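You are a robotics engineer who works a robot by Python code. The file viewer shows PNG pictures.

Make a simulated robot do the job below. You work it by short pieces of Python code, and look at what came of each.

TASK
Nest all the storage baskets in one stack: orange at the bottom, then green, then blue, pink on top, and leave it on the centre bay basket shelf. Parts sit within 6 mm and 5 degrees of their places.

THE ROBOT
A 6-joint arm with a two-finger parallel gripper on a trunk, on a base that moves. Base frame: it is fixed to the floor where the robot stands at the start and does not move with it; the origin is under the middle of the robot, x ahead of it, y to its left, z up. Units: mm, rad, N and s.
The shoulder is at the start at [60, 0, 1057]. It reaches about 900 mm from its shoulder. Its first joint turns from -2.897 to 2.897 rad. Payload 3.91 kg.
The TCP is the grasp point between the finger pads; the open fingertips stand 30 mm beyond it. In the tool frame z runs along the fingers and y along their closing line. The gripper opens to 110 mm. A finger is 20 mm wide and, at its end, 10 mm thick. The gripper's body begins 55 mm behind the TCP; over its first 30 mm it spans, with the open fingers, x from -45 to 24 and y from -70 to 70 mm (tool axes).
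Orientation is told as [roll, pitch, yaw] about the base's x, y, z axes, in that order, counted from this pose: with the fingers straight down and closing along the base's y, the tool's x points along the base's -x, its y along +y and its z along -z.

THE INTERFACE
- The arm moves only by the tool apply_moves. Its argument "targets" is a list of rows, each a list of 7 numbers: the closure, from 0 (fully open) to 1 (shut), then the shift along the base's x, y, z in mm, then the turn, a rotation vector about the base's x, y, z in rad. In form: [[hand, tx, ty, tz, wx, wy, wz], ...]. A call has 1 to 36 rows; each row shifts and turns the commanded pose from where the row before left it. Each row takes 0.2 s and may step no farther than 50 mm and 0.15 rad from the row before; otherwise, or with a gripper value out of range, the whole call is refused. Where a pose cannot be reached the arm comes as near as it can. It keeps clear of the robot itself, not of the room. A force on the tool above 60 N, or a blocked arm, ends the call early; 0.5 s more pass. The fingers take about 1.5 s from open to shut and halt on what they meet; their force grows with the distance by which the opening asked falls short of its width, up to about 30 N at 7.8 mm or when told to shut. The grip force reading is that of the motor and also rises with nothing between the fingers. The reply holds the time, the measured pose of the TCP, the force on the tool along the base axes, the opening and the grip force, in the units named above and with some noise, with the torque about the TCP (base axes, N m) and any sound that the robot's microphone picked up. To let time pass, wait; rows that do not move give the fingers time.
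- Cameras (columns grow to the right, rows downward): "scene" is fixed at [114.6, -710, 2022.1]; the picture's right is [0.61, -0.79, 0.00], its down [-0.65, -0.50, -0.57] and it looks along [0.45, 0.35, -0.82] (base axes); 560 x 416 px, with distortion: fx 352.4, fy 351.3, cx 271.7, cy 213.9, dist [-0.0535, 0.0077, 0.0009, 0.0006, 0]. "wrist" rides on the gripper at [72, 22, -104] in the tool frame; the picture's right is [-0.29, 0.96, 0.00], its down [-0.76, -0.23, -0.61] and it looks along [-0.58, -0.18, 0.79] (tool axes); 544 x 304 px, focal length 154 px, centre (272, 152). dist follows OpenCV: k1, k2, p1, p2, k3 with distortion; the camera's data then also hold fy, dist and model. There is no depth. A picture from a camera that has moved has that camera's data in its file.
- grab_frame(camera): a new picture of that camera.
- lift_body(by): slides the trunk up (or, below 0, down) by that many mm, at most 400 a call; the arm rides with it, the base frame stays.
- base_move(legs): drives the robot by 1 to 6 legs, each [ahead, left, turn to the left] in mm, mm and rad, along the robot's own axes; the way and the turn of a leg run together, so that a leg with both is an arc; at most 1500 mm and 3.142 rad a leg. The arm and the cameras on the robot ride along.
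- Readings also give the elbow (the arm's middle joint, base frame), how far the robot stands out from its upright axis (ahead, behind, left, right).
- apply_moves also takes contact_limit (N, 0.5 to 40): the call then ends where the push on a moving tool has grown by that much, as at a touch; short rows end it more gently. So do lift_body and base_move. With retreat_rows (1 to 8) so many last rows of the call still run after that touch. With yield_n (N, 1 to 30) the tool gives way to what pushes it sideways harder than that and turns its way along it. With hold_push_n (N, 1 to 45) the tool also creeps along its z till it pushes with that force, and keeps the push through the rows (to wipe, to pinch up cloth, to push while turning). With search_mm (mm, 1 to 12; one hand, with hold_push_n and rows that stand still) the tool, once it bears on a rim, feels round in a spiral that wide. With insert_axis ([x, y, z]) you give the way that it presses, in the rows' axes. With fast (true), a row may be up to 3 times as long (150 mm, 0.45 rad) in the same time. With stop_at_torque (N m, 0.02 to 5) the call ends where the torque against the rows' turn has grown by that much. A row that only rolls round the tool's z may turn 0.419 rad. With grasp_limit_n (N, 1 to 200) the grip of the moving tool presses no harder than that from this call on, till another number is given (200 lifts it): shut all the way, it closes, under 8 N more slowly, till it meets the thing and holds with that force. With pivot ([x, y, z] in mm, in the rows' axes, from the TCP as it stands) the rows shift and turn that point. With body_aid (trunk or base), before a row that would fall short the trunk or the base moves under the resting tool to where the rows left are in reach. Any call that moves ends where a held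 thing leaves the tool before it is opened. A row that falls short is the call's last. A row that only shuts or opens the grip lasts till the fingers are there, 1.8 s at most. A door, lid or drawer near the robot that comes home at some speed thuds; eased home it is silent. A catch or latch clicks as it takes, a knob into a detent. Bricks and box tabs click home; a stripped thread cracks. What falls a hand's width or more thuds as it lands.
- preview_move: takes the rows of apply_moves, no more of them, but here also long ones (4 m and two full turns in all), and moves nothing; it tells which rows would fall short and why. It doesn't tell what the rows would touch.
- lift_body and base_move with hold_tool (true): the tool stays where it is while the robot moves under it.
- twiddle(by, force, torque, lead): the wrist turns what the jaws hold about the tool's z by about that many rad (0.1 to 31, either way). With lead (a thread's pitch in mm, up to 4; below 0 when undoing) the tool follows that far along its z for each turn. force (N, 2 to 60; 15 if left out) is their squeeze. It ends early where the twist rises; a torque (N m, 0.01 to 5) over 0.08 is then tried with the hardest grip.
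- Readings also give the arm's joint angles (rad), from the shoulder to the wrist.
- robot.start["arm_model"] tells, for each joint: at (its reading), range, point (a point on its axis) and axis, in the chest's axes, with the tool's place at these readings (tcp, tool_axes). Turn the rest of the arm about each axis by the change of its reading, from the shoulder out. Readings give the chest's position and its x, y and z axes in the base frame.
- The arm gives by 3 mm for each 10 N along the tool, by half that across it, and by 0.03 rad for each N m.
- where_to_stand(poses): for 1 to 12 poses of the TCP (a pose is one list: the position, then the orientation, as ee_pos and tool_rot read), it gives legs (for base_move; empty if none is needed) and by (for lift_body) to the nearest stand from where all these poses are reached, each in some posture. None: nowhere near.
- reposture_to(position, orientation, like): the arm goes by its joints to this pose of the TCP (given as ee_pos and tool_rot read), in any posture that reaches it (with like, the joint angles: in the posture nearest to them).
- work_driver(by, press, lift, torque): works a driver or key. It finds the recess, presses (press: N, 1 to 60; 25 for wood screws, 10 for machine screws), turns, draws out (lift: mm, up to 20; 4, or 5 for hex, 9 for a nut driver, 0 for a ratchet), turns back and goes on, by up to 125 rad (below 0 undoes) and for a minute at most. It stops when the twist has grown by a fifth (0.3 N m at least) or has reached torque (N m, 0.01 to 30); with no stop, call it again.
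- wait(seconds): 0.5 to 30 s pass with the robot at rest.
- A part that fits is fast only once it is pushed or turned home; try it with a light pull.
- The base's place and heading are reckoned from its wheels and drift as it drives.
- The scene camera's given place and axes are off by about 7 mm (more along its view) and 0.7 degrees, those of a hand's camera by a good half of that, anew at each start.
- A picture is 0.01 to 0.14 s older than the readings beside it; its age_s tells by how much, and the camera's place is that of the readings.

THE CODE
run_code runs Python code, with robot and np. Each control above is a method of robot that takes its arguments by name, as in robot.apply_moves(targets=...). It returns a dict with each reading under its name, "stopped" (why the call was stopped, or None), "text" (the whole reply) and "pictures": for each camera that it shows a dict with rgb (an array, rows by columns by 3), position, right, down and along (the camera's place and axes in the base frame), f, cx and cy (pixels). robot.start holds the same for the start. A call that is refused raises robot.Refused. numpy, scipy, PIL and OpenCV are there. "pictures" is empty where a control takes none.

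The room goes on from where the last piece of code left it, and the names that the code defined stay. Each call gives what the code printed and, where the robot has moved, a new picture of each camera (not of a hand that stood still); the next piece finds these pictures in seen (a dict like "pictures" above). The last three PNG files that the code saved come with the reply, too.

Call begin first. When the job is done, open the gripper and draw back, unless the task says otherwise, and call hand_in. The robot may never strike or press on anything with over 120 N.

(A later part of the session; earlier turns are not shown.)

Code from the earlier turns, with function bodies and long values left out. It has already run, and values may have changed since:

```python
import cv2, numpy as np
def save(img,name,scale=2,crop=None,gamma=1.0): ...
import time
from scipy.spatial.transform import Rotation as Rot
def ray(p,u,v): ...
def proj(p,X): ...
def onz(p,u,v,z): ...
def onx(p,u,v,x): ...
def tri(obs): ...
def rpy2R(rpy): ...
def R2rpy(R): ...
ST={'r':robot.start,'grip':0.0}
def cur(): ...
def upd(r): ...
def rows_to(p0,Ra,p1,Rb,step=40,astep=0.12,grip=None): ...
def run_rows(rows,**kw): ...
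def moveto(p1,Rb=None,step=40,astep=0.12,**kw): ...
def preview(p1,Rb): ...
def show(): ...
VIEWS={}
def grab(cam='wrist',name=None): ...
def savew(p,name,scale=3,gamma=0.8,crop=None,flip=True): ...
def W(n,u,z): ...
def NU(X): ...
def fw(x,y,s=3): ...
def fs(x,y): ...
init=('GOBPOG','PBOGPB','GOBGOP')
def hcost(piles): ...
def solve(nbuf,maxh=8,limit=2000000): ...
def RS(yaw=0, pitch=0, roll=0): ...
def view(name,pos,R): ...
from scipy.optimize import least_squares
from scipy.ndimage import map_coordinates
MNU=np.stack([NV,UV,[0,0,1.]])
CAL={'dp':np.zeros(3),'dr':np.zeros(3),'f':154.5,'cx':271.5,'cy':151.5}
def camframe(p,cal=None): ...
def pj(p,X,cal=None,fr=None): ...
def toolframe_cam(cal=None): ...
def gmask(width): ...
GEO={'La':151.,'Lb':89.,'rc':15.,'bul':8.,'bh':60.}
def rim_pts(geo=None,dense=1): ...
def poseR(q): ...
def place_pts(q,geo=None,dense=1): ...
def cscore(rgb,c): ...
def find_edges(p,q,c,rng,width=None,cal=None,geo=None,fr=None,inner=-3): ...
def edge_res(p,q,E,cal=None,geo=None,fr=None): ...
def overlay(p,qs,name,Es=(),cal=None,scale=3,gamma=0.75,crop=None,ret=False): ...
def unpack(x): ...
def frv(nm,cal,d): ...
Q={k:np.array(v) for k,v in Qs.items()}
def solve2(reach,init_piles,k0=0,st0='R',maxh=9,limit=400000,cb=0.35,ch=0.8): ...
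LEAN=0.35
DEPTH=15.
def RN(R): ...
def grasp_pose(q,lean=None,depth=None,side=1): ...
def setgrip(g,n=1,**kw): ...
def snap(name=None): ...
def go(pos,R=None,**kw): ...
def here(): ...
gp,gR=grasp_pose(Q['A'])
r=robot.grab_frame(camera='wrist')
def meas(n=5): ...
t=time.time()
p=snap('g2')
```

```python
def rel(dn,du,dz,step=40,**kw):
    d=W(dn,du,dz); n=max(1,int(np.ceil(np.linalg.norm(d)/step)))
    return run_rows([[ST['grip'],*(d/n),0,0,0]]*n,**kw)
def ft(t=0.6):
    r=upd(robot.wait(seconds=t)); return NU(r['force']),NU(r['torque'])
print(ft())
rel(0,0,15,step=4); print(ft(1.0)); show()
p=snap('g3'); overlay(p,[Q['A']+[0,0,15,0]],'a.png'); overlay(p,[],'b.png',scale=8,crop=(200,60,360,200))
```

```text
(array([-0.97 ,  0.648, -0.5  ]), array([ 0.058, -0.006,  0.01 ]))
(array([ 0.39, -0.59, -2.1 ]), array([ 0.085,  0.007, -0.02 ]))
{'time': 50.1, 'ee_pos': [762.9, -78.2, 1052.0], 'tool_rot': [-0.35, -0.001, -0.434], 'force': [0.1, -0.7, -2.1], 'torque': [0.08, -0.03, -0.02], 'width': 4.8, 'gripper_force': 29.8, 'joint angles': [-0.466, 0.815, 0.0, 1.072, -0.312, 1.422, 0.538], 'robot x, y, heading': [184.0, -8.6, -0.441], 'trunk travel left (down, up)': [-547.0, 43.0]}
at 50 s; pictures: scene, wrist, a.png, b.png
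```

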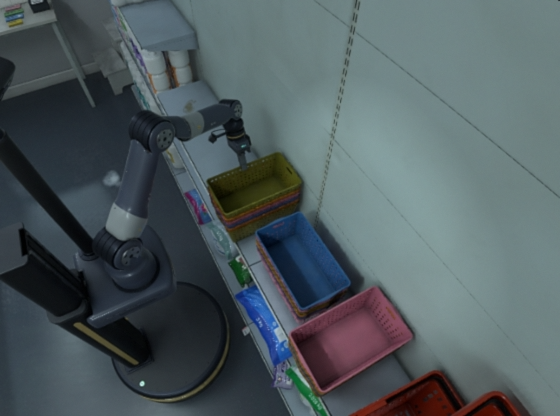

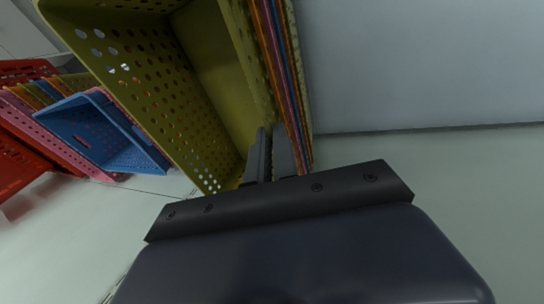

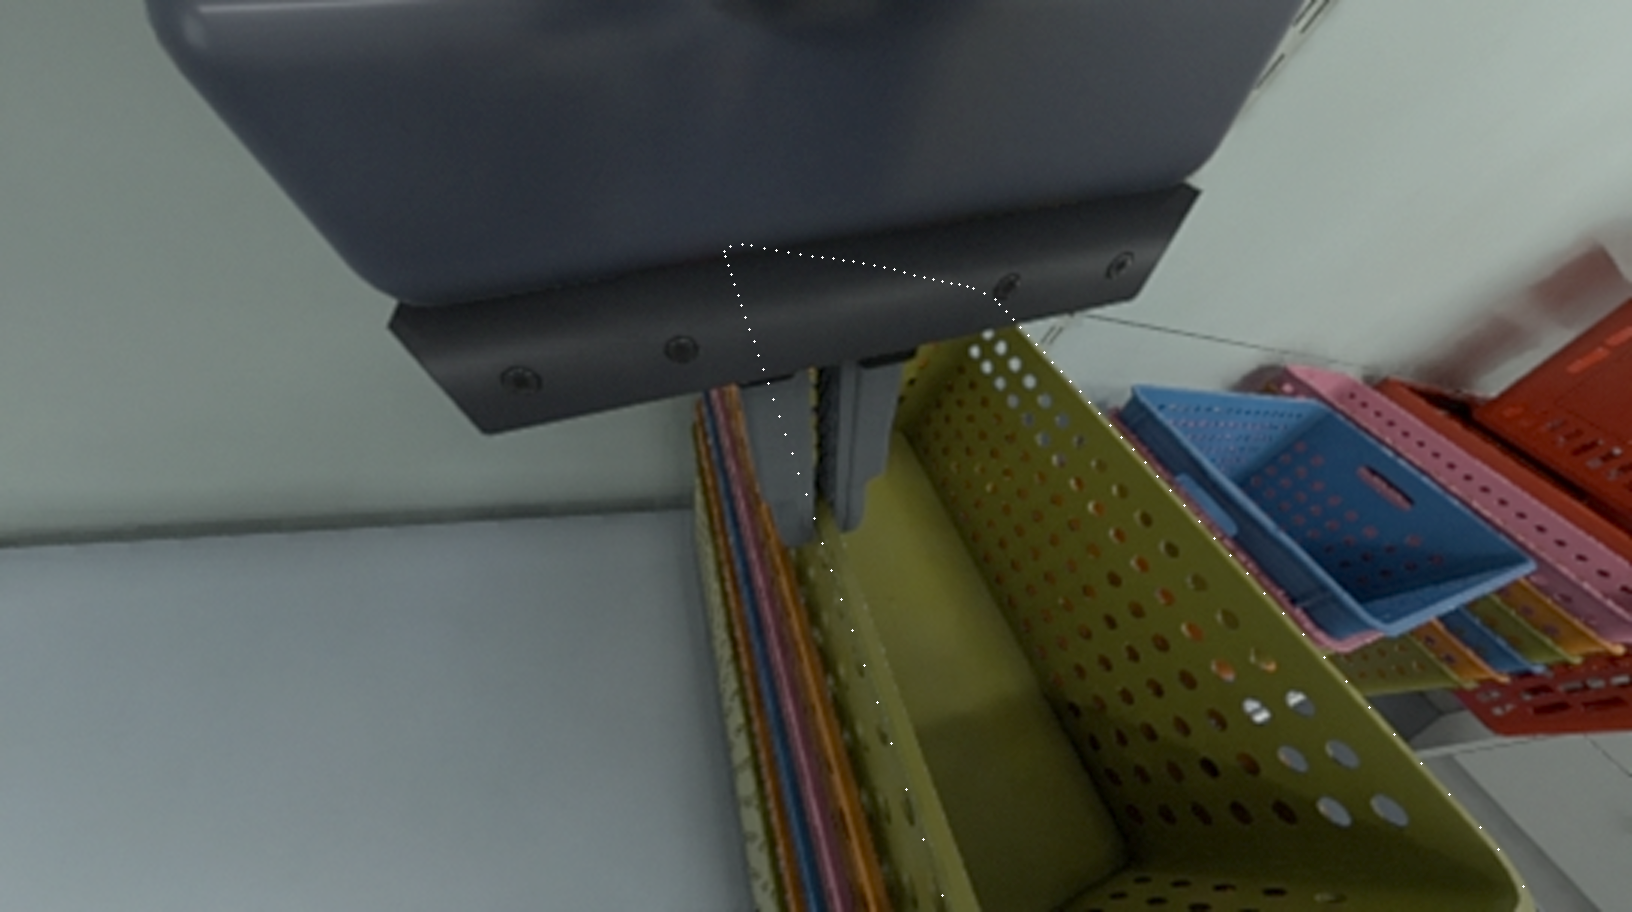

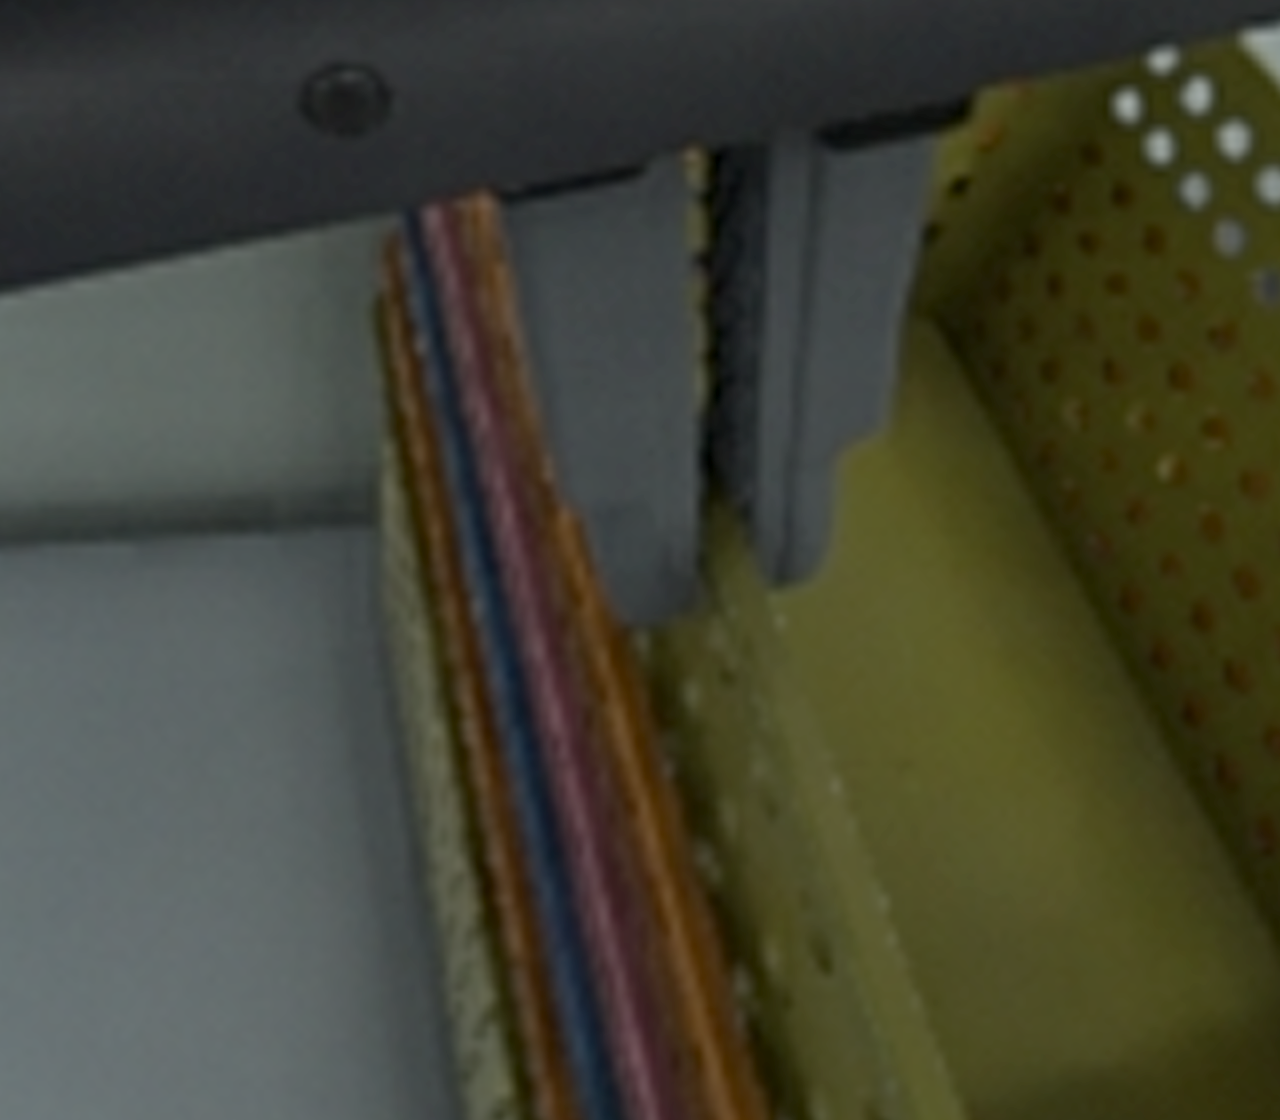

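```python
rel(0,0,30,step=6); print(ft(0.6))
rel(0,0,75,step=12); print(ft(1.0)); show()
p=snap('g4'); overlay(p,[Q['A']+[0,0,120,0],Q['A']-[0,0,22,0]],'a.png')
for reach,cb,ch in (({'R':'ABCSF'},0,0),({'R':'ABCS','L':'ABFS'},0.05,0.1)):
    t=time.time(); print(reach,solve2(reach,init+('',),limit=400000,cb=cb,ch=ch),round(time.time()-t,1))
```

```text
(array([-0.932,  0.334, -1.5  ]), array([ 0.138, -0.012,  0.   ]))
(array([-0.133,  0.048, -2.1  ]), array([0.139, 0.01 , 0.02 ]))
{'time': 55.0, 'ee_pos': [762.4, -76.9, 1157.4], 'tool_rot': [-0.35, -0.001, -0.434], 'force': [-0.1, 0.1, -2.1], 'torque': [0.13, -0.05, 0.02], 'width': 4.8, 'gripper_force': 30.1, 'joint angles': [-0.468, 0.73, 0.0, 0.894, -0.311, 1.674, 0.457], 'robot x, y, heading': [184.0, -8.6, -0.441], 'trunk travel left (down, up)': [-547.0, 43.0]}
{'R': 'ABCSF'} (30, ['P:C>S', 'G:A>C', 'O:A>F', 'P:A>S', 'B:B>C', 'P:B>S', 'B:A>S', 'B:C>S', 'O:A>F', 'G:B>A', 'G:C>A', 'O:B>F', 'O:C>F', 'G:C>A', 'B:C>S', 'O:C>F', 'G:A>F', 'G:A>F', 'G:A>F', 'G:A>F', 'B:B>S', 'G:C>F', 'B:S>F', 'B:S>F', 'B:S>F', 'B:S>F', 'P:B>F', 'P:S>F', 'P:S>F', 'P:S>F']) 0.2
{'R': 'ABCS', 'L': 'ABFS'} (30.500000000000004, ['P:C>S', 'G:A>C', 'goL', 'O:A>F', 'P:A>S', 'B:B>A', 'P:B>S', 'B:A>S', 'B:A>S', 'O:A>F', 'G:B>A', 'O:B>F', 'goR', 'G:C>A', 'O:C>F/goL', 'goR', 'G:C>A', 'B:C>S', 'O:C>F/goL', 'G:A>F', 'G:A>F', 'G:A>F', 'G:A>F', 'goR', 'B:B>S', 'G:C>F/goL', 'B:S>F', 'B:S>F', 'B:S>F', 'B:S>F', 'P:B>F', 'P:S>F', 'P:S>F', 'P:S>F']) 4.6
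at 55 s; pictures: scene, wrist, a.png
```

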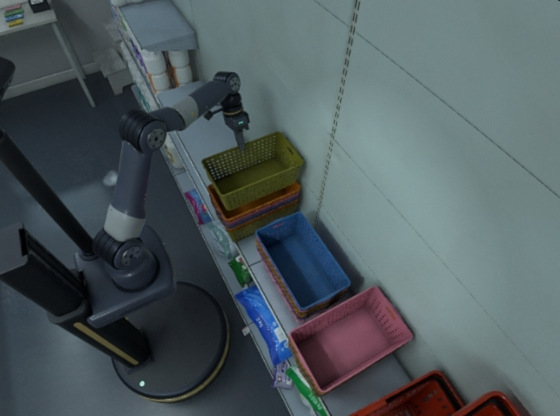

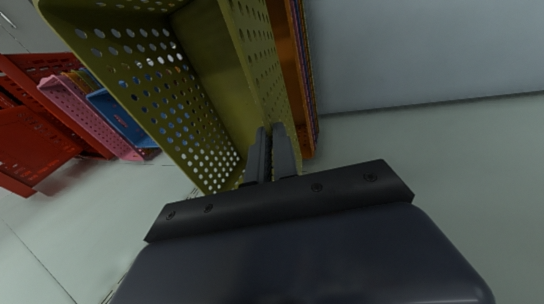

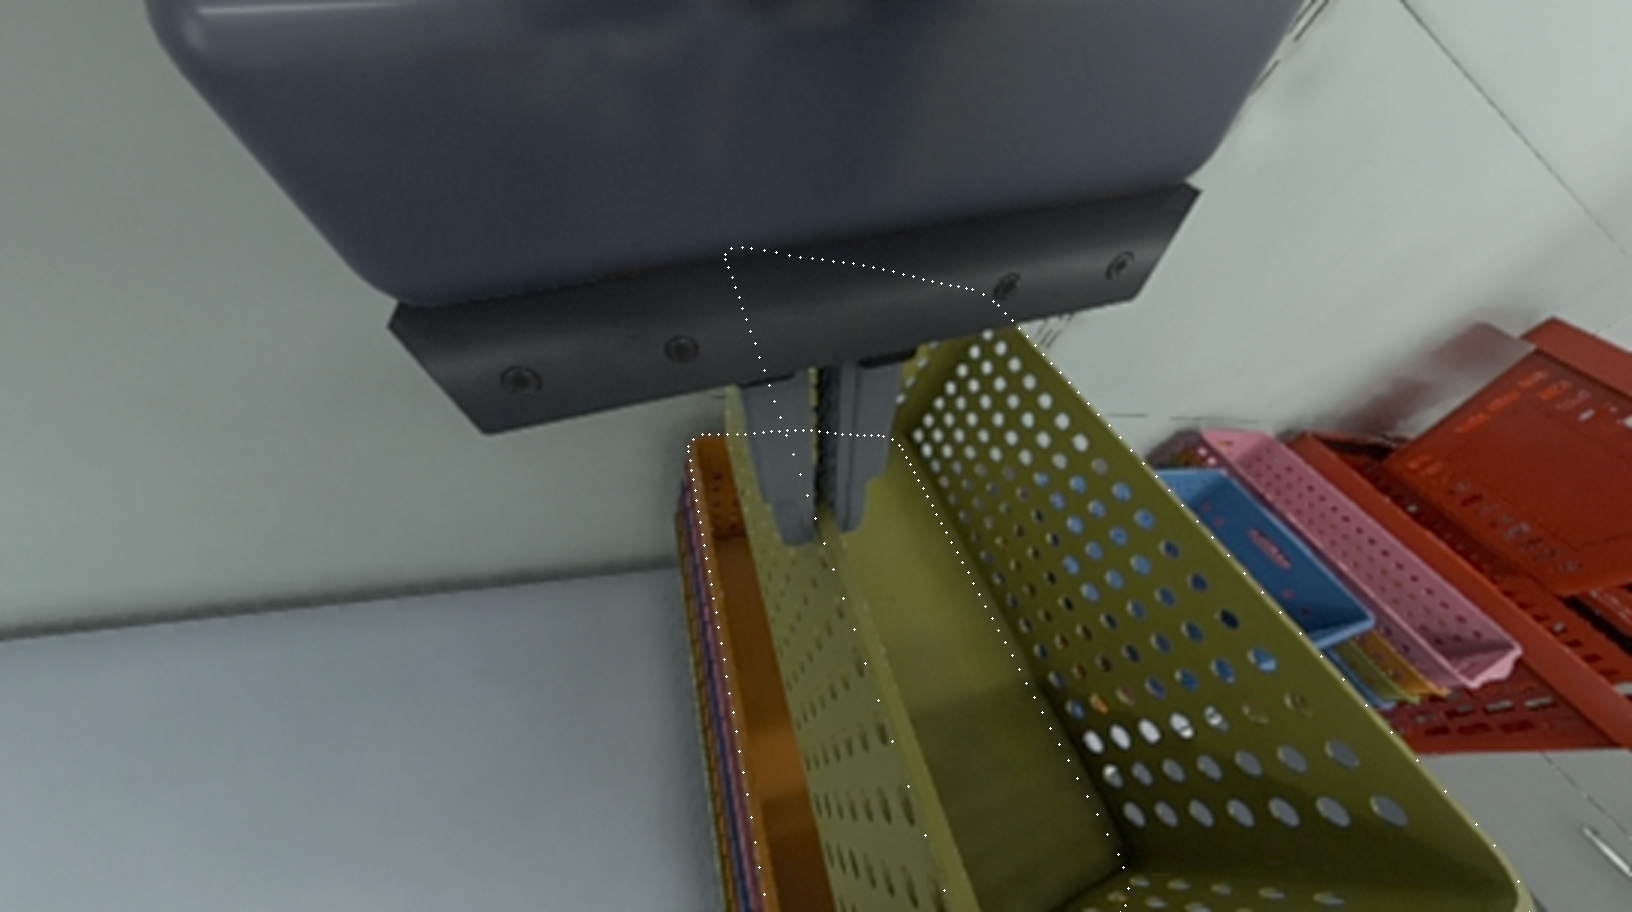

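```python
for st in (('GOBPO','PBOGPBG','GOBGOP',''),('GOBPO','PBOGPB','GOBGOPG',''),('GOBPO','PBOGPB','GOBGOP','G')):
    t=time.time(); print(st,solve2({'R':'ABCS','L':'AFS'},st,limit=500000,cb=0.05,ch=0.08),round(time.time()-t,1))
```

```text
('GOBPO', 'PBOGPBG', 'GOBGOP', '') (30.700000000000003, ['goL', 'O:A>F', 'P:A>S', 'B:A>S', 'O:A>F', 'goR', 'G:B>A', 'B:B>S', 'G:A>S', 'G:A>S', 'P:B>A', 'G:B>S', 'P:C>A', 'O:C>F/goL', 'goR', 'G:C>S', 'B:C>A', 'O:B>F/goL', 'goR', 'O:C>F/goL', 'G:S>F', 'G:S>F', 'G:S>F', 'G:S>F', 'goR', 'B:B>S', 'G:C>F/goL', 'B:A>F', 'B:S>F', 'B:S>F', 'B:S>F', 'P:A>F', 'P:A>F', 'P:S>F', 'goR', 'P:B>F/goL']) 2.1
('GOBPO', 'PBOGPB', 'GOBGOPG', '') (29.700000000000003, ['goL', 'O:A>F', 'P:A>S', 'B:A>S', 'O:A>F', 'goR', 'B:B>S', 'G:C>S', 'G:A>S', 'P:B>A', 'G:B>S', 'P:C>A', 'O:C>F/goL', 'goR', 'G:C>S', 'B:C>A', 'O:B>F/goL', 'goR', 'O:C>F/goL', 'G:S>F', 'G:S>F', 'G:S>F', 'G:S>F', 'goR', 'B:B>S', 'G:C>F/goL', 'B:A>F', 'B:S>F', 'B:S>F', 'B:S>F', 'P:A>F', 'P:A>F', 'P:S>F', 'goR', 'P:B>F/goL']) 0.8
('GOBPO', 'PBOGPB', 'GOBGOP', 'G') (30.700000000000003, ['G:S>C', 'goL', 'O:A>F', 'P:A>S', 'B:A>S', 'O:A>F', 'goR', 'B:B>S', 'G:C>S', 'G:A>S', 'P:B>A', 'G:B>S', 'P:C>A', 'O:C>F/goL', 'goR', 'G:C>S', 'B:C>A', 'O:B>F/goL', 'goR', 'O:C>F/goL', 'G:S>F', 'G:S>F', 'G:S>F', 'G:S>F', 'goR', 'B:B>S', 'G:C>F/goL', 'B:A>F', 'B:S>F', 'B:S>F', 'B:S>F', 'P:A>F', 'P:A>F', 'P:S>F', 'goR', 'P:B>F/goL']) 2.3
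at 55 s; pictures: none, as the robot has not moved
```

```python
PITCH=22.0; HB=113.
def bp(p,u,v,axis,val):
    o,Rc=camframe(p); d=Rc@np.array([(u-CAL['cx'])/CAL['f'],(v-CAL['cy'])/CAL['f'],1]); return o+d*(val-o[axis])/d[axis]
def fwi(x,y,s=3): return 543-((x+0.5)/s-0.5),303-((y+0.5)/s-0.5)
def tri2(obs):
    A=np.zeros((3,3)); b=np.zeros(3); rs=[]
    for p,u,v in obs:
        o,Rc=camframe(p); d=Rc@np.array([(u-CAL['cx'])/CAL['f'],(v-CAL['cy'])/CAL['f'],1]); d/=np.linalg.norm(d)
        M=np.eye(3)-np.outer(d,d); A+=M; b+=M@o; rs.append((o,M))
    X=np.linalg.solve(A,b); return X,[round(float(np.linalg.norm(M@(X-o))),1) for o,M in rs]
V=VIEWS
print('seam front',tri2([(V['c1'],*fwi(966,681)),(V['c2'],*fwi(972,612)),(V['c3'],*fwi(667,765)),(V['c7'],*fwi(1163,620)),(V['c8'],*fwi(1227,465))]))
print('seam back',tri2([(V['c1'],*fwi(866,465)),(V['c2'],*fwi(888,393))]))
for nm,pt in (('c1',(0,686)),('c1',(540,548)),('c2',(0,600)),('c2',(470,487)),('c8',(0,570)),('c8',(760,403)),('c7',(0,722)),('c7',(790,518)),('g4',(0,642)),('g4',(670,570))):
    print(nm,bp(V[nm],*fwi(*pt),2,801))
for nm,pt in (('c1',(320,910)),('c2',(65,910)),('c2',(660,715)),('c8',(0,828)),('c8',(860,578)),('c7',(330,908))):
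    print(nm,'front',bp(V[nm],*fwi(*pt),2,801))

# ---- filtered pose tracking
EST={'p':np.array(ST['r']['ee_pos'],float),'R':rpy2R(ST['r']['tool_rot'])}
def cur(): return EST['p'].copy(),EST['R'].copy()
def upd(r,rows=None,reset=False):
    ST['r']=r
    if r.get('stopped'): print('STOPPED:',r['stopped'])
    for ln in r['text'].split('\n'):
        if any(w in ln for w in ('sound','heard','thud','click','short')): print('NOTE:',ln)
    pm=np.array(r['ee_pos'],float); Rm=rpy2R(r['tool_rot']); moved=False
    if rows is not None:
        for row in rows:
            EST['p']=EST['p']+np.array(row[1:4]); EST['R']=Rot.from_rotvec(row[4:7]).as_matrix()@EST['R']
            moved|=bool(np.any(np.abs(row[1:])>1e-9))
    e=pm-EST['p']; w=Rot.from_matrix(Rm@EST['R'].T).as_rotvec()
    if reset or r.get('stopped') or np.linalg.norm(e)>4.5 or np.linalg.norm(w)>0.02:
        if not reset: print('pose reset',NU(e),w)
        EST['p']=pm; EST['R']=Rm
    elif moved:
        EST['p']=EST['p']+0.35*e; EST['R']=Rot.from_rotvec(0.35*w).as_matrix()@EST['R']
    return r
def run_rows(rows,**kw):
    r=None
    for i in range(0,len(rows),36):
        rr=[[float(x) for x in row] for row in rows[i:i+36]]
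        r=upd(robot.apply_moves(targets=rr,**kw),rr)
        if r.get('stopped'): break
    return r
def rows_via(poses,step=30,astep=0.1):
    p0,Ra=cur(); rows=[]
    for pos,Rb in poses:
        p1=W(*pos); rows+=rows_to(p0,Ra,p1,Rb,step,astep); p0,Ra=p1,Rb
    return rows
def check_via(poses):
    for step,ast in ((60,0.2),(120,0.35),(300,0.8)):
        rows=rows_via(poses,step,ast)
        if len(rows)<=36: break
    return robot.preview_move(targets=[[float(x) for x in row] for row in rows])['text']
class Abort(Exception): pass
def via(poses,step=30,astep=0.1,check=True,**kw):
    if check:
        t=check_via(poses)
        if 'every row is in reach' not in t: raise Abort(t)
    r=run_rows(rows_via(poses,step,astep),**kw)
    if r.get('stopped'): raise Abort(r['stopped'])
    return r
def basket_path(qs):
    out=[]
    for a,b in zip(qs[:-1],qs[1:]):
        a=np.array(a,float); b=np.array(b,float)
        n=max(1,int(np.ceil(abs(b[3]-a[3])/0.27)))
        for i in range(1,n+1): out.append(grasp_pose(a+(b-a)*i/n))
    return out
def held_q():
    p,R=cur(); Rs=RN(R); pos=NU(p)
    g0,R0_=grasp_pose(np.zeros(4)); Rb=Rs@RN(R0_).T
    c=pos-Rb@g0
    return np.r_[c,np.arctan2(Rb[1,0],Rb[0,0])]
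PILES={'A':list('GOBPO'),'B':list('PBOGPB'),'C':list('GOBGOP'),'S':[],'F':[]}
Q['A'][2]-=PITCH; ST['held']='G'
print(held_q())
upd(robot.lift_body(by=35),reset=True); print(held_q())
h=held_q(); zt=1023+HB+25
via(basket_path([h,[690,h[1],h[2],0],[690,-400,zt,0],[712,Q['C'][1],zt,Q['C'][3]]]))
show(); print(held_q())
p=snap('g5'); overlay(p,[held_q(),Q['C'],Q['B']],'a.png')
```

```text
seam front (array([599.131, -27.18 , 800.797]), [0.9, 1.9, 0.7, 1.3, 0.4])
seam back (array([882.53 , -28.127, 798.146]), [0.4, 0.4])
c1 [878.605 910.189 801.   ]
c1 [879.871 391.694 801.   ]
c2 [879.718 892.987 801.   ]
c2 [884.596 474.335 801.   ]
c8 [873.955 910.053 801.   ]
c8 [877.958 252.314 801.   ]
c7 [ 878.955 1069.342  801.   ]
c7 [874.996 252.241 801.   ]
g4 [877.775 661.652 801.   ]
g4 [876.774 247.162 801.   ]
c1 front [597.081 541.066 801.   ]
c2 front [600.111 784.99  801.   ]
c2 front [600.063 312.659 801.   ]
c8 front [594.797 633.911 801.   ]
c8 front [594.195 239.047 801.   ]
c7 front [598.96  623.048 801.   ]
[ 722.849  163.817 1144.309    0.008]
[ 723.425  163.536 1178.609    0.008]
{'time': 62.0, 'ee_pos': [485.7, -637.9, 1175.3], 'tool_rot': [-0.344, 0.0, -0.444], 'force': [-0.4, -0.6, -0.8], 'torque': [0.08, -0.07, 0.05], 'width': 4.8, 'gripper_force': 29.8, 'joint angles': [0.66, 0.929, 0.0, 0.593, -0.274, 1.41, -0.639], 'robot x, y, heading': [184.0, -8.6, -0.441], 'trunk travel left (down, up)': [-582.0, 8.0]}
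[ 711.825 -461.585 1161.229   -0.004]
at 62 s; pictures: scene, wrist, a.png
```

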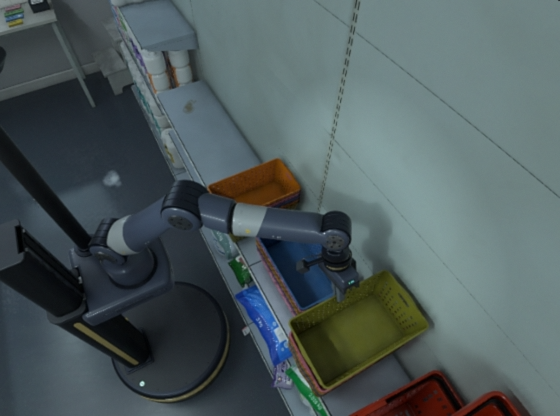

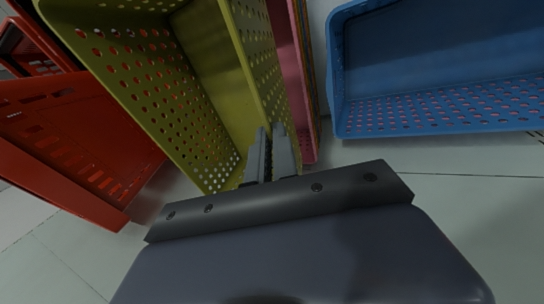

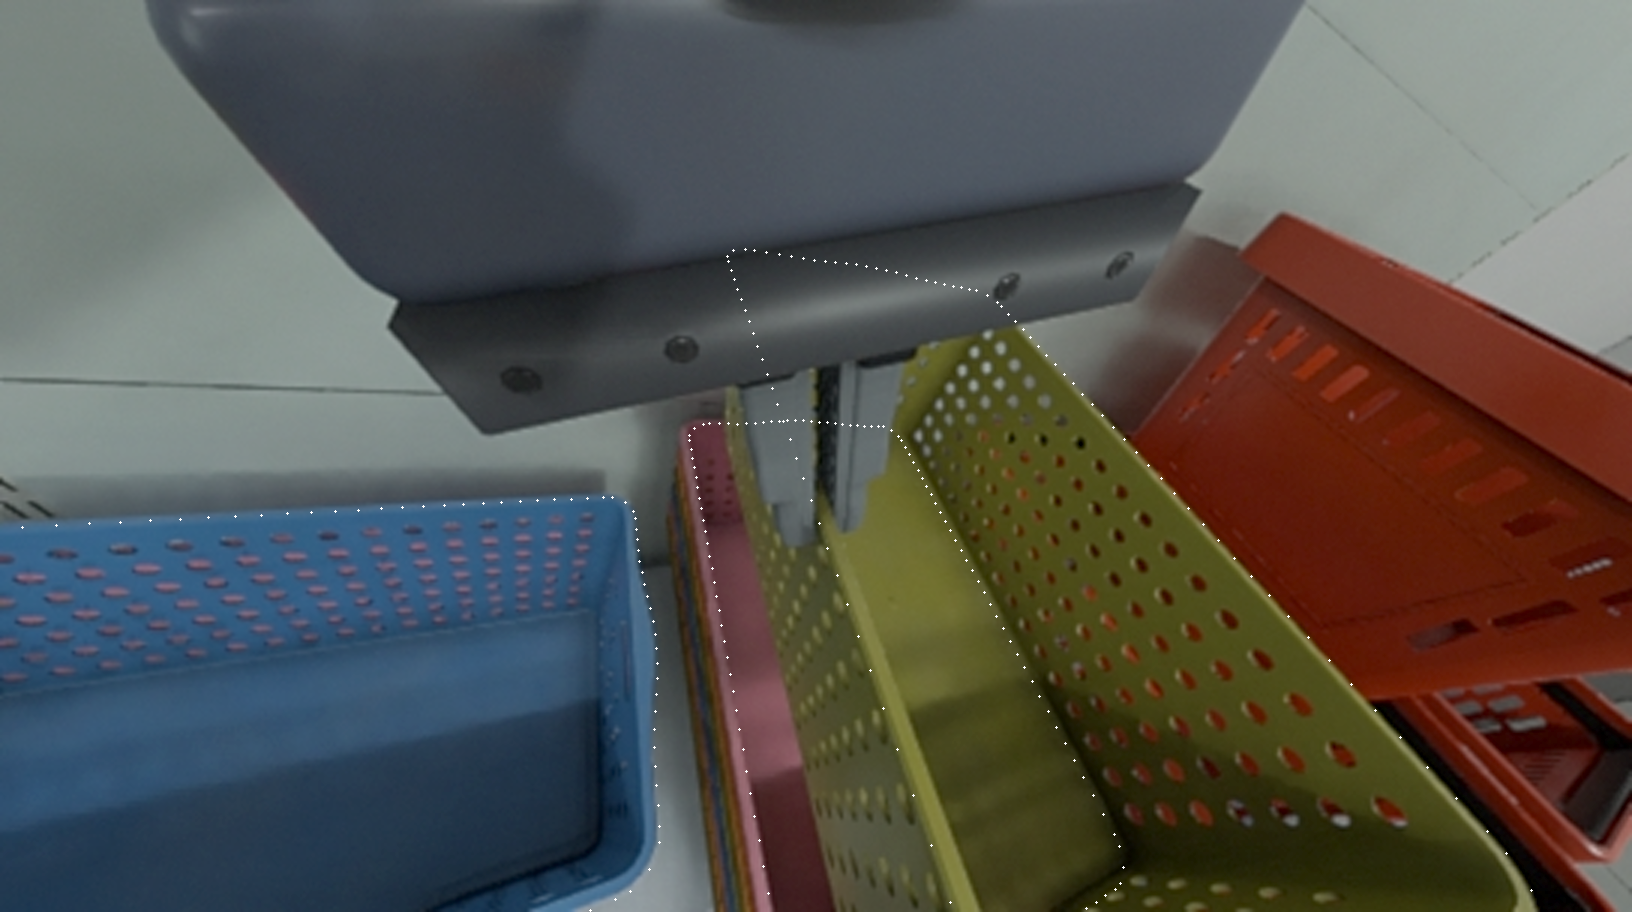

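```python
def held_mask():
    g0,R0_=grasp_pose(np.zeros(4)); Rs=RN(R0_)
    X,_,_=place_pts(np.zeros(4),dense=2)
    pts=[X*[1-0.15*t,1-0.24*t,1]+[0,0,-HB*t] for t in np.linspace(0,1,8)]
    Xt=(np.concatenate(pts)-g0)@Rs
    uv,z=pj(None,Xt,fr=toolframe_cam()); uv=uv[z>15]
    m=np.zeros((304,544),np.uint8); cv2.fillPoly(m,[cv2.convexHull(np.round(uv).astype(np.int32))],1)
    return cv2.dilate(m,np.ones((7,7),np.uint8))>0
HM=held_mask()
def pile_pts(q,dz):
    X,Nn,up=place_pts(q); return X-dz[:,None]*up,Nn,up
def find_edges2(p,q,c,rng,ksame=1,maxside=0.25,mask=None,fr=None):
    X,Nn,up=place_pts(q); fr=fr or camframe(p); o=fr[0]
    d=o-X; side=np.sum(d*Nn,1)/np.maximum(d@up,1)
    dz=np.where(side>0,(ksame-1)*PITCH+2.5,0.)
    X=X-dz[:,None]*up
    uv,z=pj(p,X,None,fr); T=np.cross(up,Nn)
    uv2,_=pj(p,X+T,None,fr); uv3,_=pj(p,X+Nn,None,fr)
    t=uv2-uv; t/=np.linalg.norm(t,axis=1)[:,None]+1e-9
    n=np.stack([t[:,1],-t[:,0]],1); n*=np.sign(np.sum(n*(uv3-uv),1))[:,None]
    ok=(z>20)&(side<maxside)&(d@up>10)&(uv[:,0]>3)&(uv[:,0]<540)&(uv[:,1]>3)&(uv[:,1]<300)
    ss=np.arange(-rng-3,rng+3.01,0.25)
    G=uv[:,None,:]+ss[None,:,None]*n[:,None,:]
    img=p['rgb'].astype(float); prof=np.zeros(G.shape[:2]+(3,))
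    for k in (-0.7,0,0.7):
        H=G+k*t[:,None,:]
        prof+=np.stack([map_coordinates(img[...,ch],[H[...,1],H[...,0]],order=1,mode='nearest') for ch in range(3)],-1)/3
    mk=map_coordinates(mask.astype(float),[G[...,1],G[...,0]],order=0,mode='constant',cval=1)>0.5
    cs=cscore(prof,c); out=[]; idx=np.arange(12,len(ss)-12)
    nvis=int(np.sum(ok&~mk[:,len(ss)//2]))
    for i in np.where(ok)[0]:
        cum=np.r_[0,np.cumsum(cs[i])]
        sc=(cum[idx-1]-cum[idx-9])/8-(cum[idx+12]-cum[idx+3])/9-0.15*np.abs(ss[idx])/max(rng,3)
        sc[mk[i][idx]|mk[i][idx-6]|mk[i][idx+6]]=-1
        j=np.argmax(sc)
        if sc[j]<0.45: continue
        j=idx[j]
        a=prof[i,j-8:j-4].mean(0); b=prof[i,j+5:j+10].mean(0); dv=b-a
        if np.linalg.norm(dv)<12: continue
        s1=(prof[i,j-8:j+9]-a)@dv/(dv@dv)
        cr=np.where((s1[:-1]<0.5)&(s1[1:]>=0.5))[0]
        if len(cr)==0: continue
        k=cr[np.argmin(np.abs(cr-8))]
        s=ss[j-8+k]+0.25*(0.5-s1[k])/(s1[k+1]-s1[k])
        out.append((i,*(uv[i]+s*n[i]),*n[i],dz[i]))
    return np.array(out).reshape(-1,6),nvis
def ksame_of(pile):
    k=1
    while k<len(pile) and pile[-1-k]==pile[-1]: k+=1
    return k
def fit_rim(ps,q0,c,sig,ksame=1,maxside=0.25,held=False,rngs=(10,6,3,2),frs=None):
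    q0=np.r_[q0,np.zeros(6-len(q0))].astype(float); q=q0.copy(); sig=np.array(sig,float)
    masks=[gmask(p['width'])|HM if held else gmask(p['width']) for p in ps]
    frs=frs or [camframe(p) for p in ps]
    for rng in rngs:
        EV=[find_edges2(p,q,c,rng,ksame,maxside,m,fr) for p,m,fr in zip(ps,masks,frs)]; Es=[e[0] for e in EV]
        def raw(qq):
            X,_,up=place_pts(qq); rr=[]
            for p,E,fr in zip(ps,Es,frs):
                uv,_=pj(p,X[E[:,0].astype(int)]-E[:,5:6]*up,None,fr); rr.append(np.sum((uv-E[:,1:3])*E[:,3:5],1))
            return np.concatenate(rr)
        sc=max(0.5,rng/5)
        def res(y):
            e=raw(q0+y*sig)/sc
            return np.r_[np.sign(e)*np.sqrt(2*np.log1p(e*e/2))*0.5,y]
        s=least_squares(res,(q-q0)/sig); q=q0+s.x*sig
    e=raw(q); sd=np.sqrt(np.diag(np.linalg.inv(s.jac.T@s.jac)))*sig
    return q,{'n':len(e),'vis':sum(v[1] for v in EV),'med':float(np.median(np.abs(e))) if len(e) else 9,'sd':sd,'E':Es}
def rep(tag,q,q0,inf):
    d=q-np.r_[q0,np.zeros(6-len(q0))]
    print(f"{tag}: n {q[0]:.1f} u {q[1]:.1f} z {q[2]:.1f} yaw {np.degrees(q[3]):.1f} tilt {np.degrees(q[4]):.1f},{np.degrees(q[5]):.1f} | d {d[0]:.1f},{d[1]:.1f},{d[2]:.1f},{np.degrees(d[3]):.1f} | pts {inf['n']}/{inf['vis']} med {inf['med']:.2f} sd {np.round(inf['sd'][:3],1)}")
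p=VIEWS['g5']
q,inf=fit_rim([p],Q['C'],'P',[8,8,0.5,0.02,1e-4,1e-4],held=True); rep('C',q,Q['C'],inf); qC=q
qb,infb=fit_rim([p],Q['B'],'B',[8,8,3,0.02,1e-4,1e-4],held=True); rep('B',qb,Q['B'],infb)
# held basket in the tool
def tool_fr(p):
    g0,R0_=grasp_pose(np.zeros(4)); o,Rc=toolframe_cam(); Rs=RN(R0_)
    return g0+Rs@o,Rs@Rc
for nm in ('g2','g4','g5'):
    qh,infh=fit_rim([VIEWS[nm]],np.zeros(4),'G',[4,0.5,1,0.01,0.05,0.03],maxside=0.0,frs=[tool_fr(p)],rngs=(8,4,2)); rep('held',qh,np.zeros(4),infh)
overlay(p,[q,qb],'a.png',inf['E']+infb['E']+infh['E'])
```

```text
C: n 725.7 u -456.5 z 1021.7 yaw 0.1 tilt 0.0,-0.0 | d 3.8,5.1,0.0,0.4 | pts 32/32 med 0.07 sd [3.  0.3 0.5]
B: n 724.8 u -175.2 z 1024.5 yaw 90.1 tilt -0.0,-0.0 | d 1.5,1.3,1.4,0.0 | pts 55/55 med 0.09 sd [0.8 0.3 1.1]
held: n 1.1 u -0.0 z 0.0 yaw 0.0 tilt -0.3,-0.1 | d 1.1,-0.0,0.0,0.0 | pts 29/31 med 0.20 sd [2.3 0.5 1. ]
held: n 1.9 u -0.0 z -0.1 yaw 0.1 tilt 0.4,0.3 | d 1.9,-0.0,-0.1,0.1 | pts 31/31 med 0.31 sd [2.4 0.5 1. ]
held: n 0.8 u -0.0 z -0.0 yaw 0.0 tilt -0.1,0.0 | d 0.8,-0.0,-0.0,0.0 | pts 31/31 med 0.21 sd [2.3 0.5 1. ]
at 62 s; pictures: a.png
```

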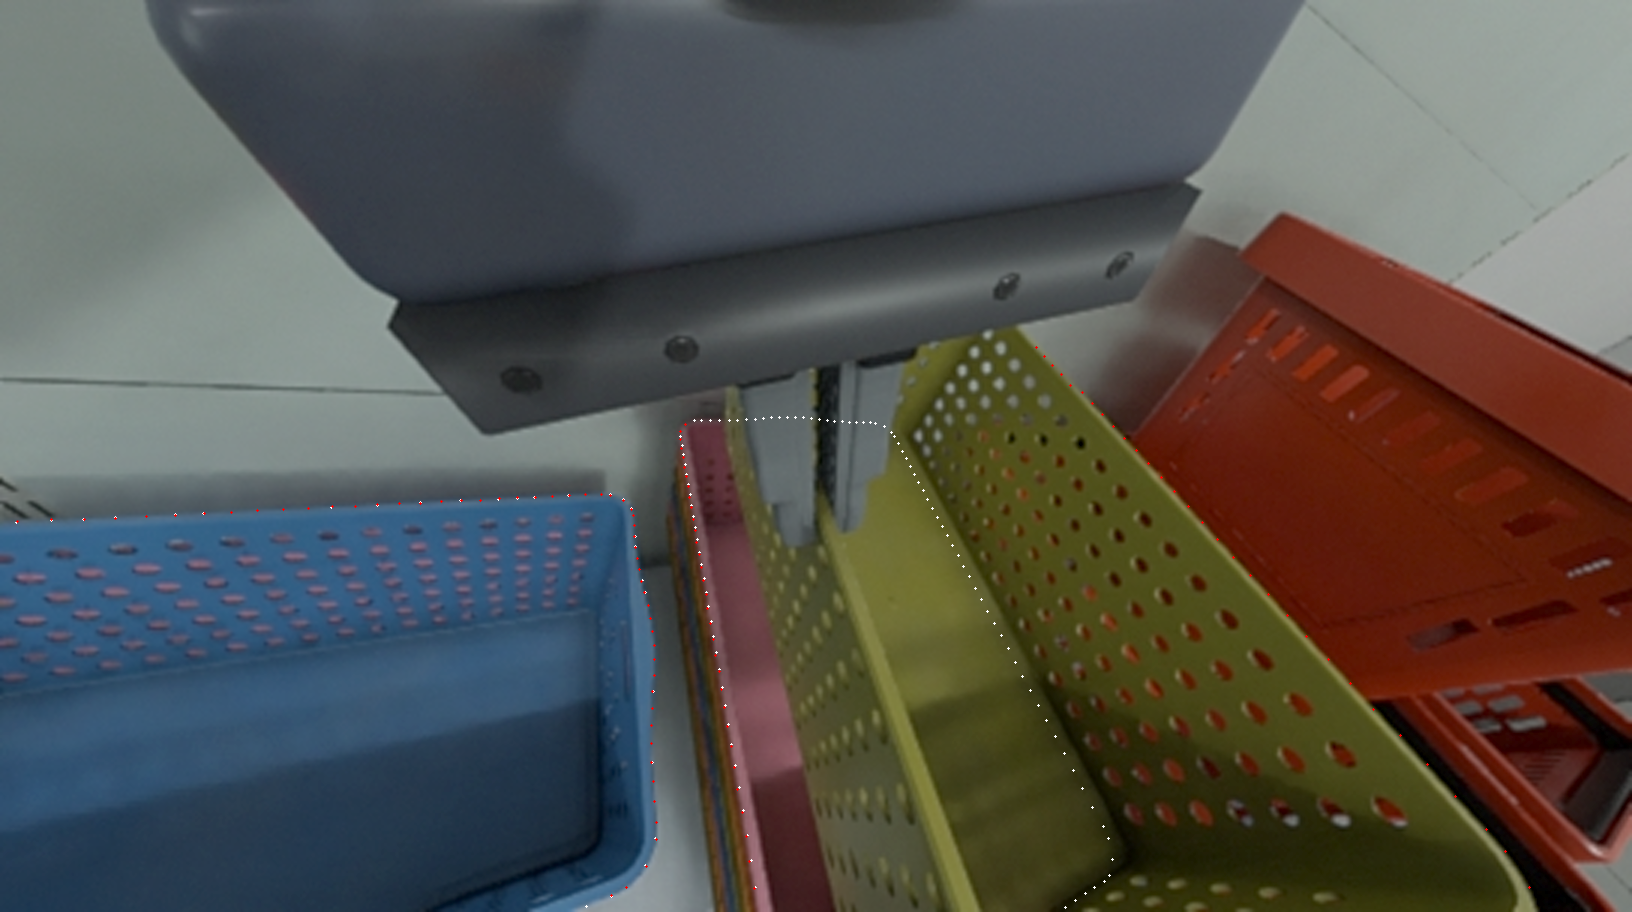

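```python
Q['C']=np.array([723.3,-457.0,1023.5,0.001])
seat=Q['C']+[0,0,PITCH,0]
via(basket_path([held_q(),seat+[-8,0,100,0],seat+[-2,0,30,0],seat+[0,0,8,0]]),step=10,contact_limit=2.5)
print(held_q()-seat,ft(1.0))
for i in range(7):
    rel(0,0,-2,step=1); f=ft(0.8); print(np.round(held_q()-seat,1),f)
    if f[0][2]>0.3: break
p=snap('g6'); overlay(p,[seat],'a.png')
```

```text
[ 0.333  0.318  7.898 -0.001] (array([ 0.633,  0.299, -2.1  ]), array([ 0.139,  0.033, -0.01 ]))
[ 0.   0.2  6.4 -0. ] (array([ 0.276,  0.352, -1.2  ]), array([ 0.148,  0.015, -0.01 ]))
[ 0.2  0.6  3.9 -0. ] (array([-0.005, -0.224, -1.4  ]), array([0.152, 0.006, 0.01 ]))
[-0.1  0.5  2.3 -0. ] (array([0.856, 0.294, 0.   ]), array([ 0.103, -0.007, -0.01 ]))
[-0.4  0.4  0.2 -0. ] (array([ 0.49, -0.1 , -1.1 ]), array([0.103, 0.016, 0.01 ]))
[-0.3  0.4 -1.1 -0. ] (array([-0.281, -0.575,  2.5  ]), array([-0.003,  0.054,  0.02 ]))
at 75 s; pictures: scene, wrist, a.png
```

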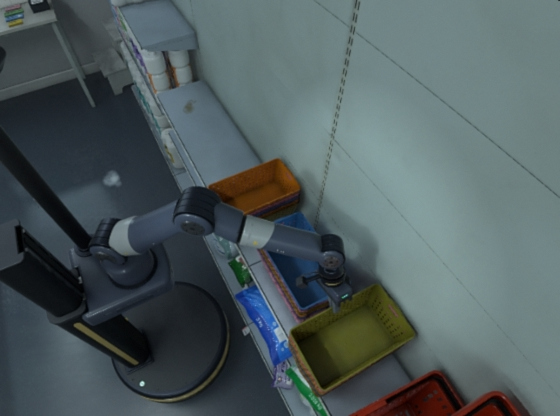

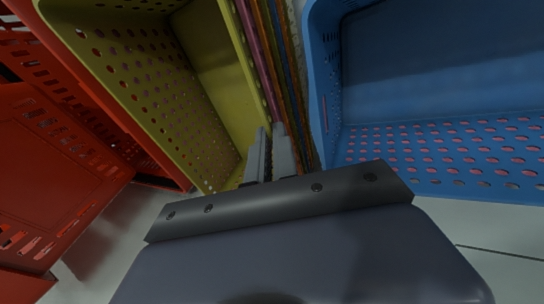

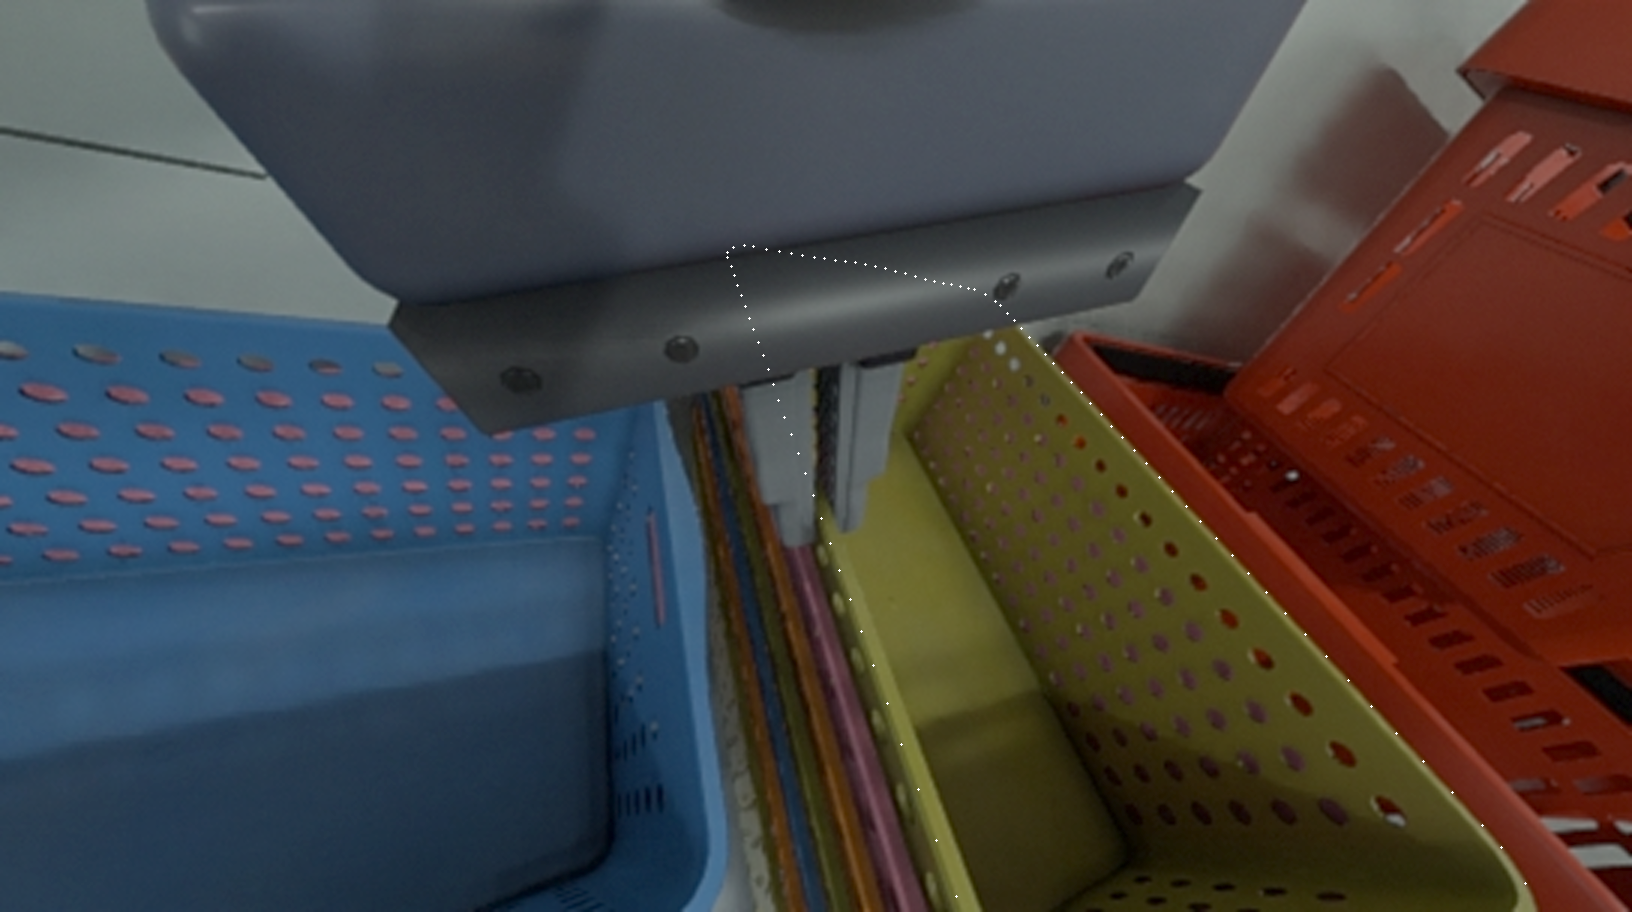

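```python
GOPEN=0.78
def off(q,a,b,z):
    q=np.array(q[:4],float); d=poseR(q)@np.array([a,b,z]); return q+np.r_[d,0]
def survey_pose(q): return grasp_pose(off(q,-68,-35,115))
def survey(k,sig=(8,8,4,0.03,0.03,0.03),name='s',rngs=(10,6,3,2),move=True,strict=True):
    if move: via([survey_pose(Q[k])])
    upd(robot.wait(seconds=0.5))
    p=snap(name); pile=PILES[k]
    q,inf=fit_rim([p],Q[k],pile[-1],sig,ksame_of(pile),rngs=rngs); rep('survey '+k+' '+''.join(pile),q,Q[k],inf)
    return p,q,inf
rel(0,0,1); setgrip(GOPEN); show()
rel(0,0,30,step=10); ST['held']=None
PILES['C'].append('G'); Q['C']=seat.copy()
p,q,inf=survey('C'); overlay(p,[q],'a.png',inf['E'])
```

```text
{'time': 76.5, 'ee_pos': [498.5, -638.4, 1058.5], 'tool_rot': [-0.352, 0.001, -0.443], 'force': [0.1, -0.4, 0.2], 'torque': [0.0, 0.01, 0.01], 'width': 23.9, 'gripper_force': 0.1, 'joint angles': [0.641, 1.021, 0.0, 0.777, -0.311, 1.148, -0.534], 'robot x, y, heading': [184.1, -8.6, -0.441], 'trunk travel left (down, up)': [-582.0, 8.0]}
survey C GOBGOPG: n 722.2 u -456.9 z 1045.8 yaw -0.1 tilt -0.3,-0.5 | d -1.1,0.1,0.3,-0.1 | pts 69/69 med 0.10 sd [0.3 0.5 2.6]
at 79 s; pictures: scene, wrist, a.png
```

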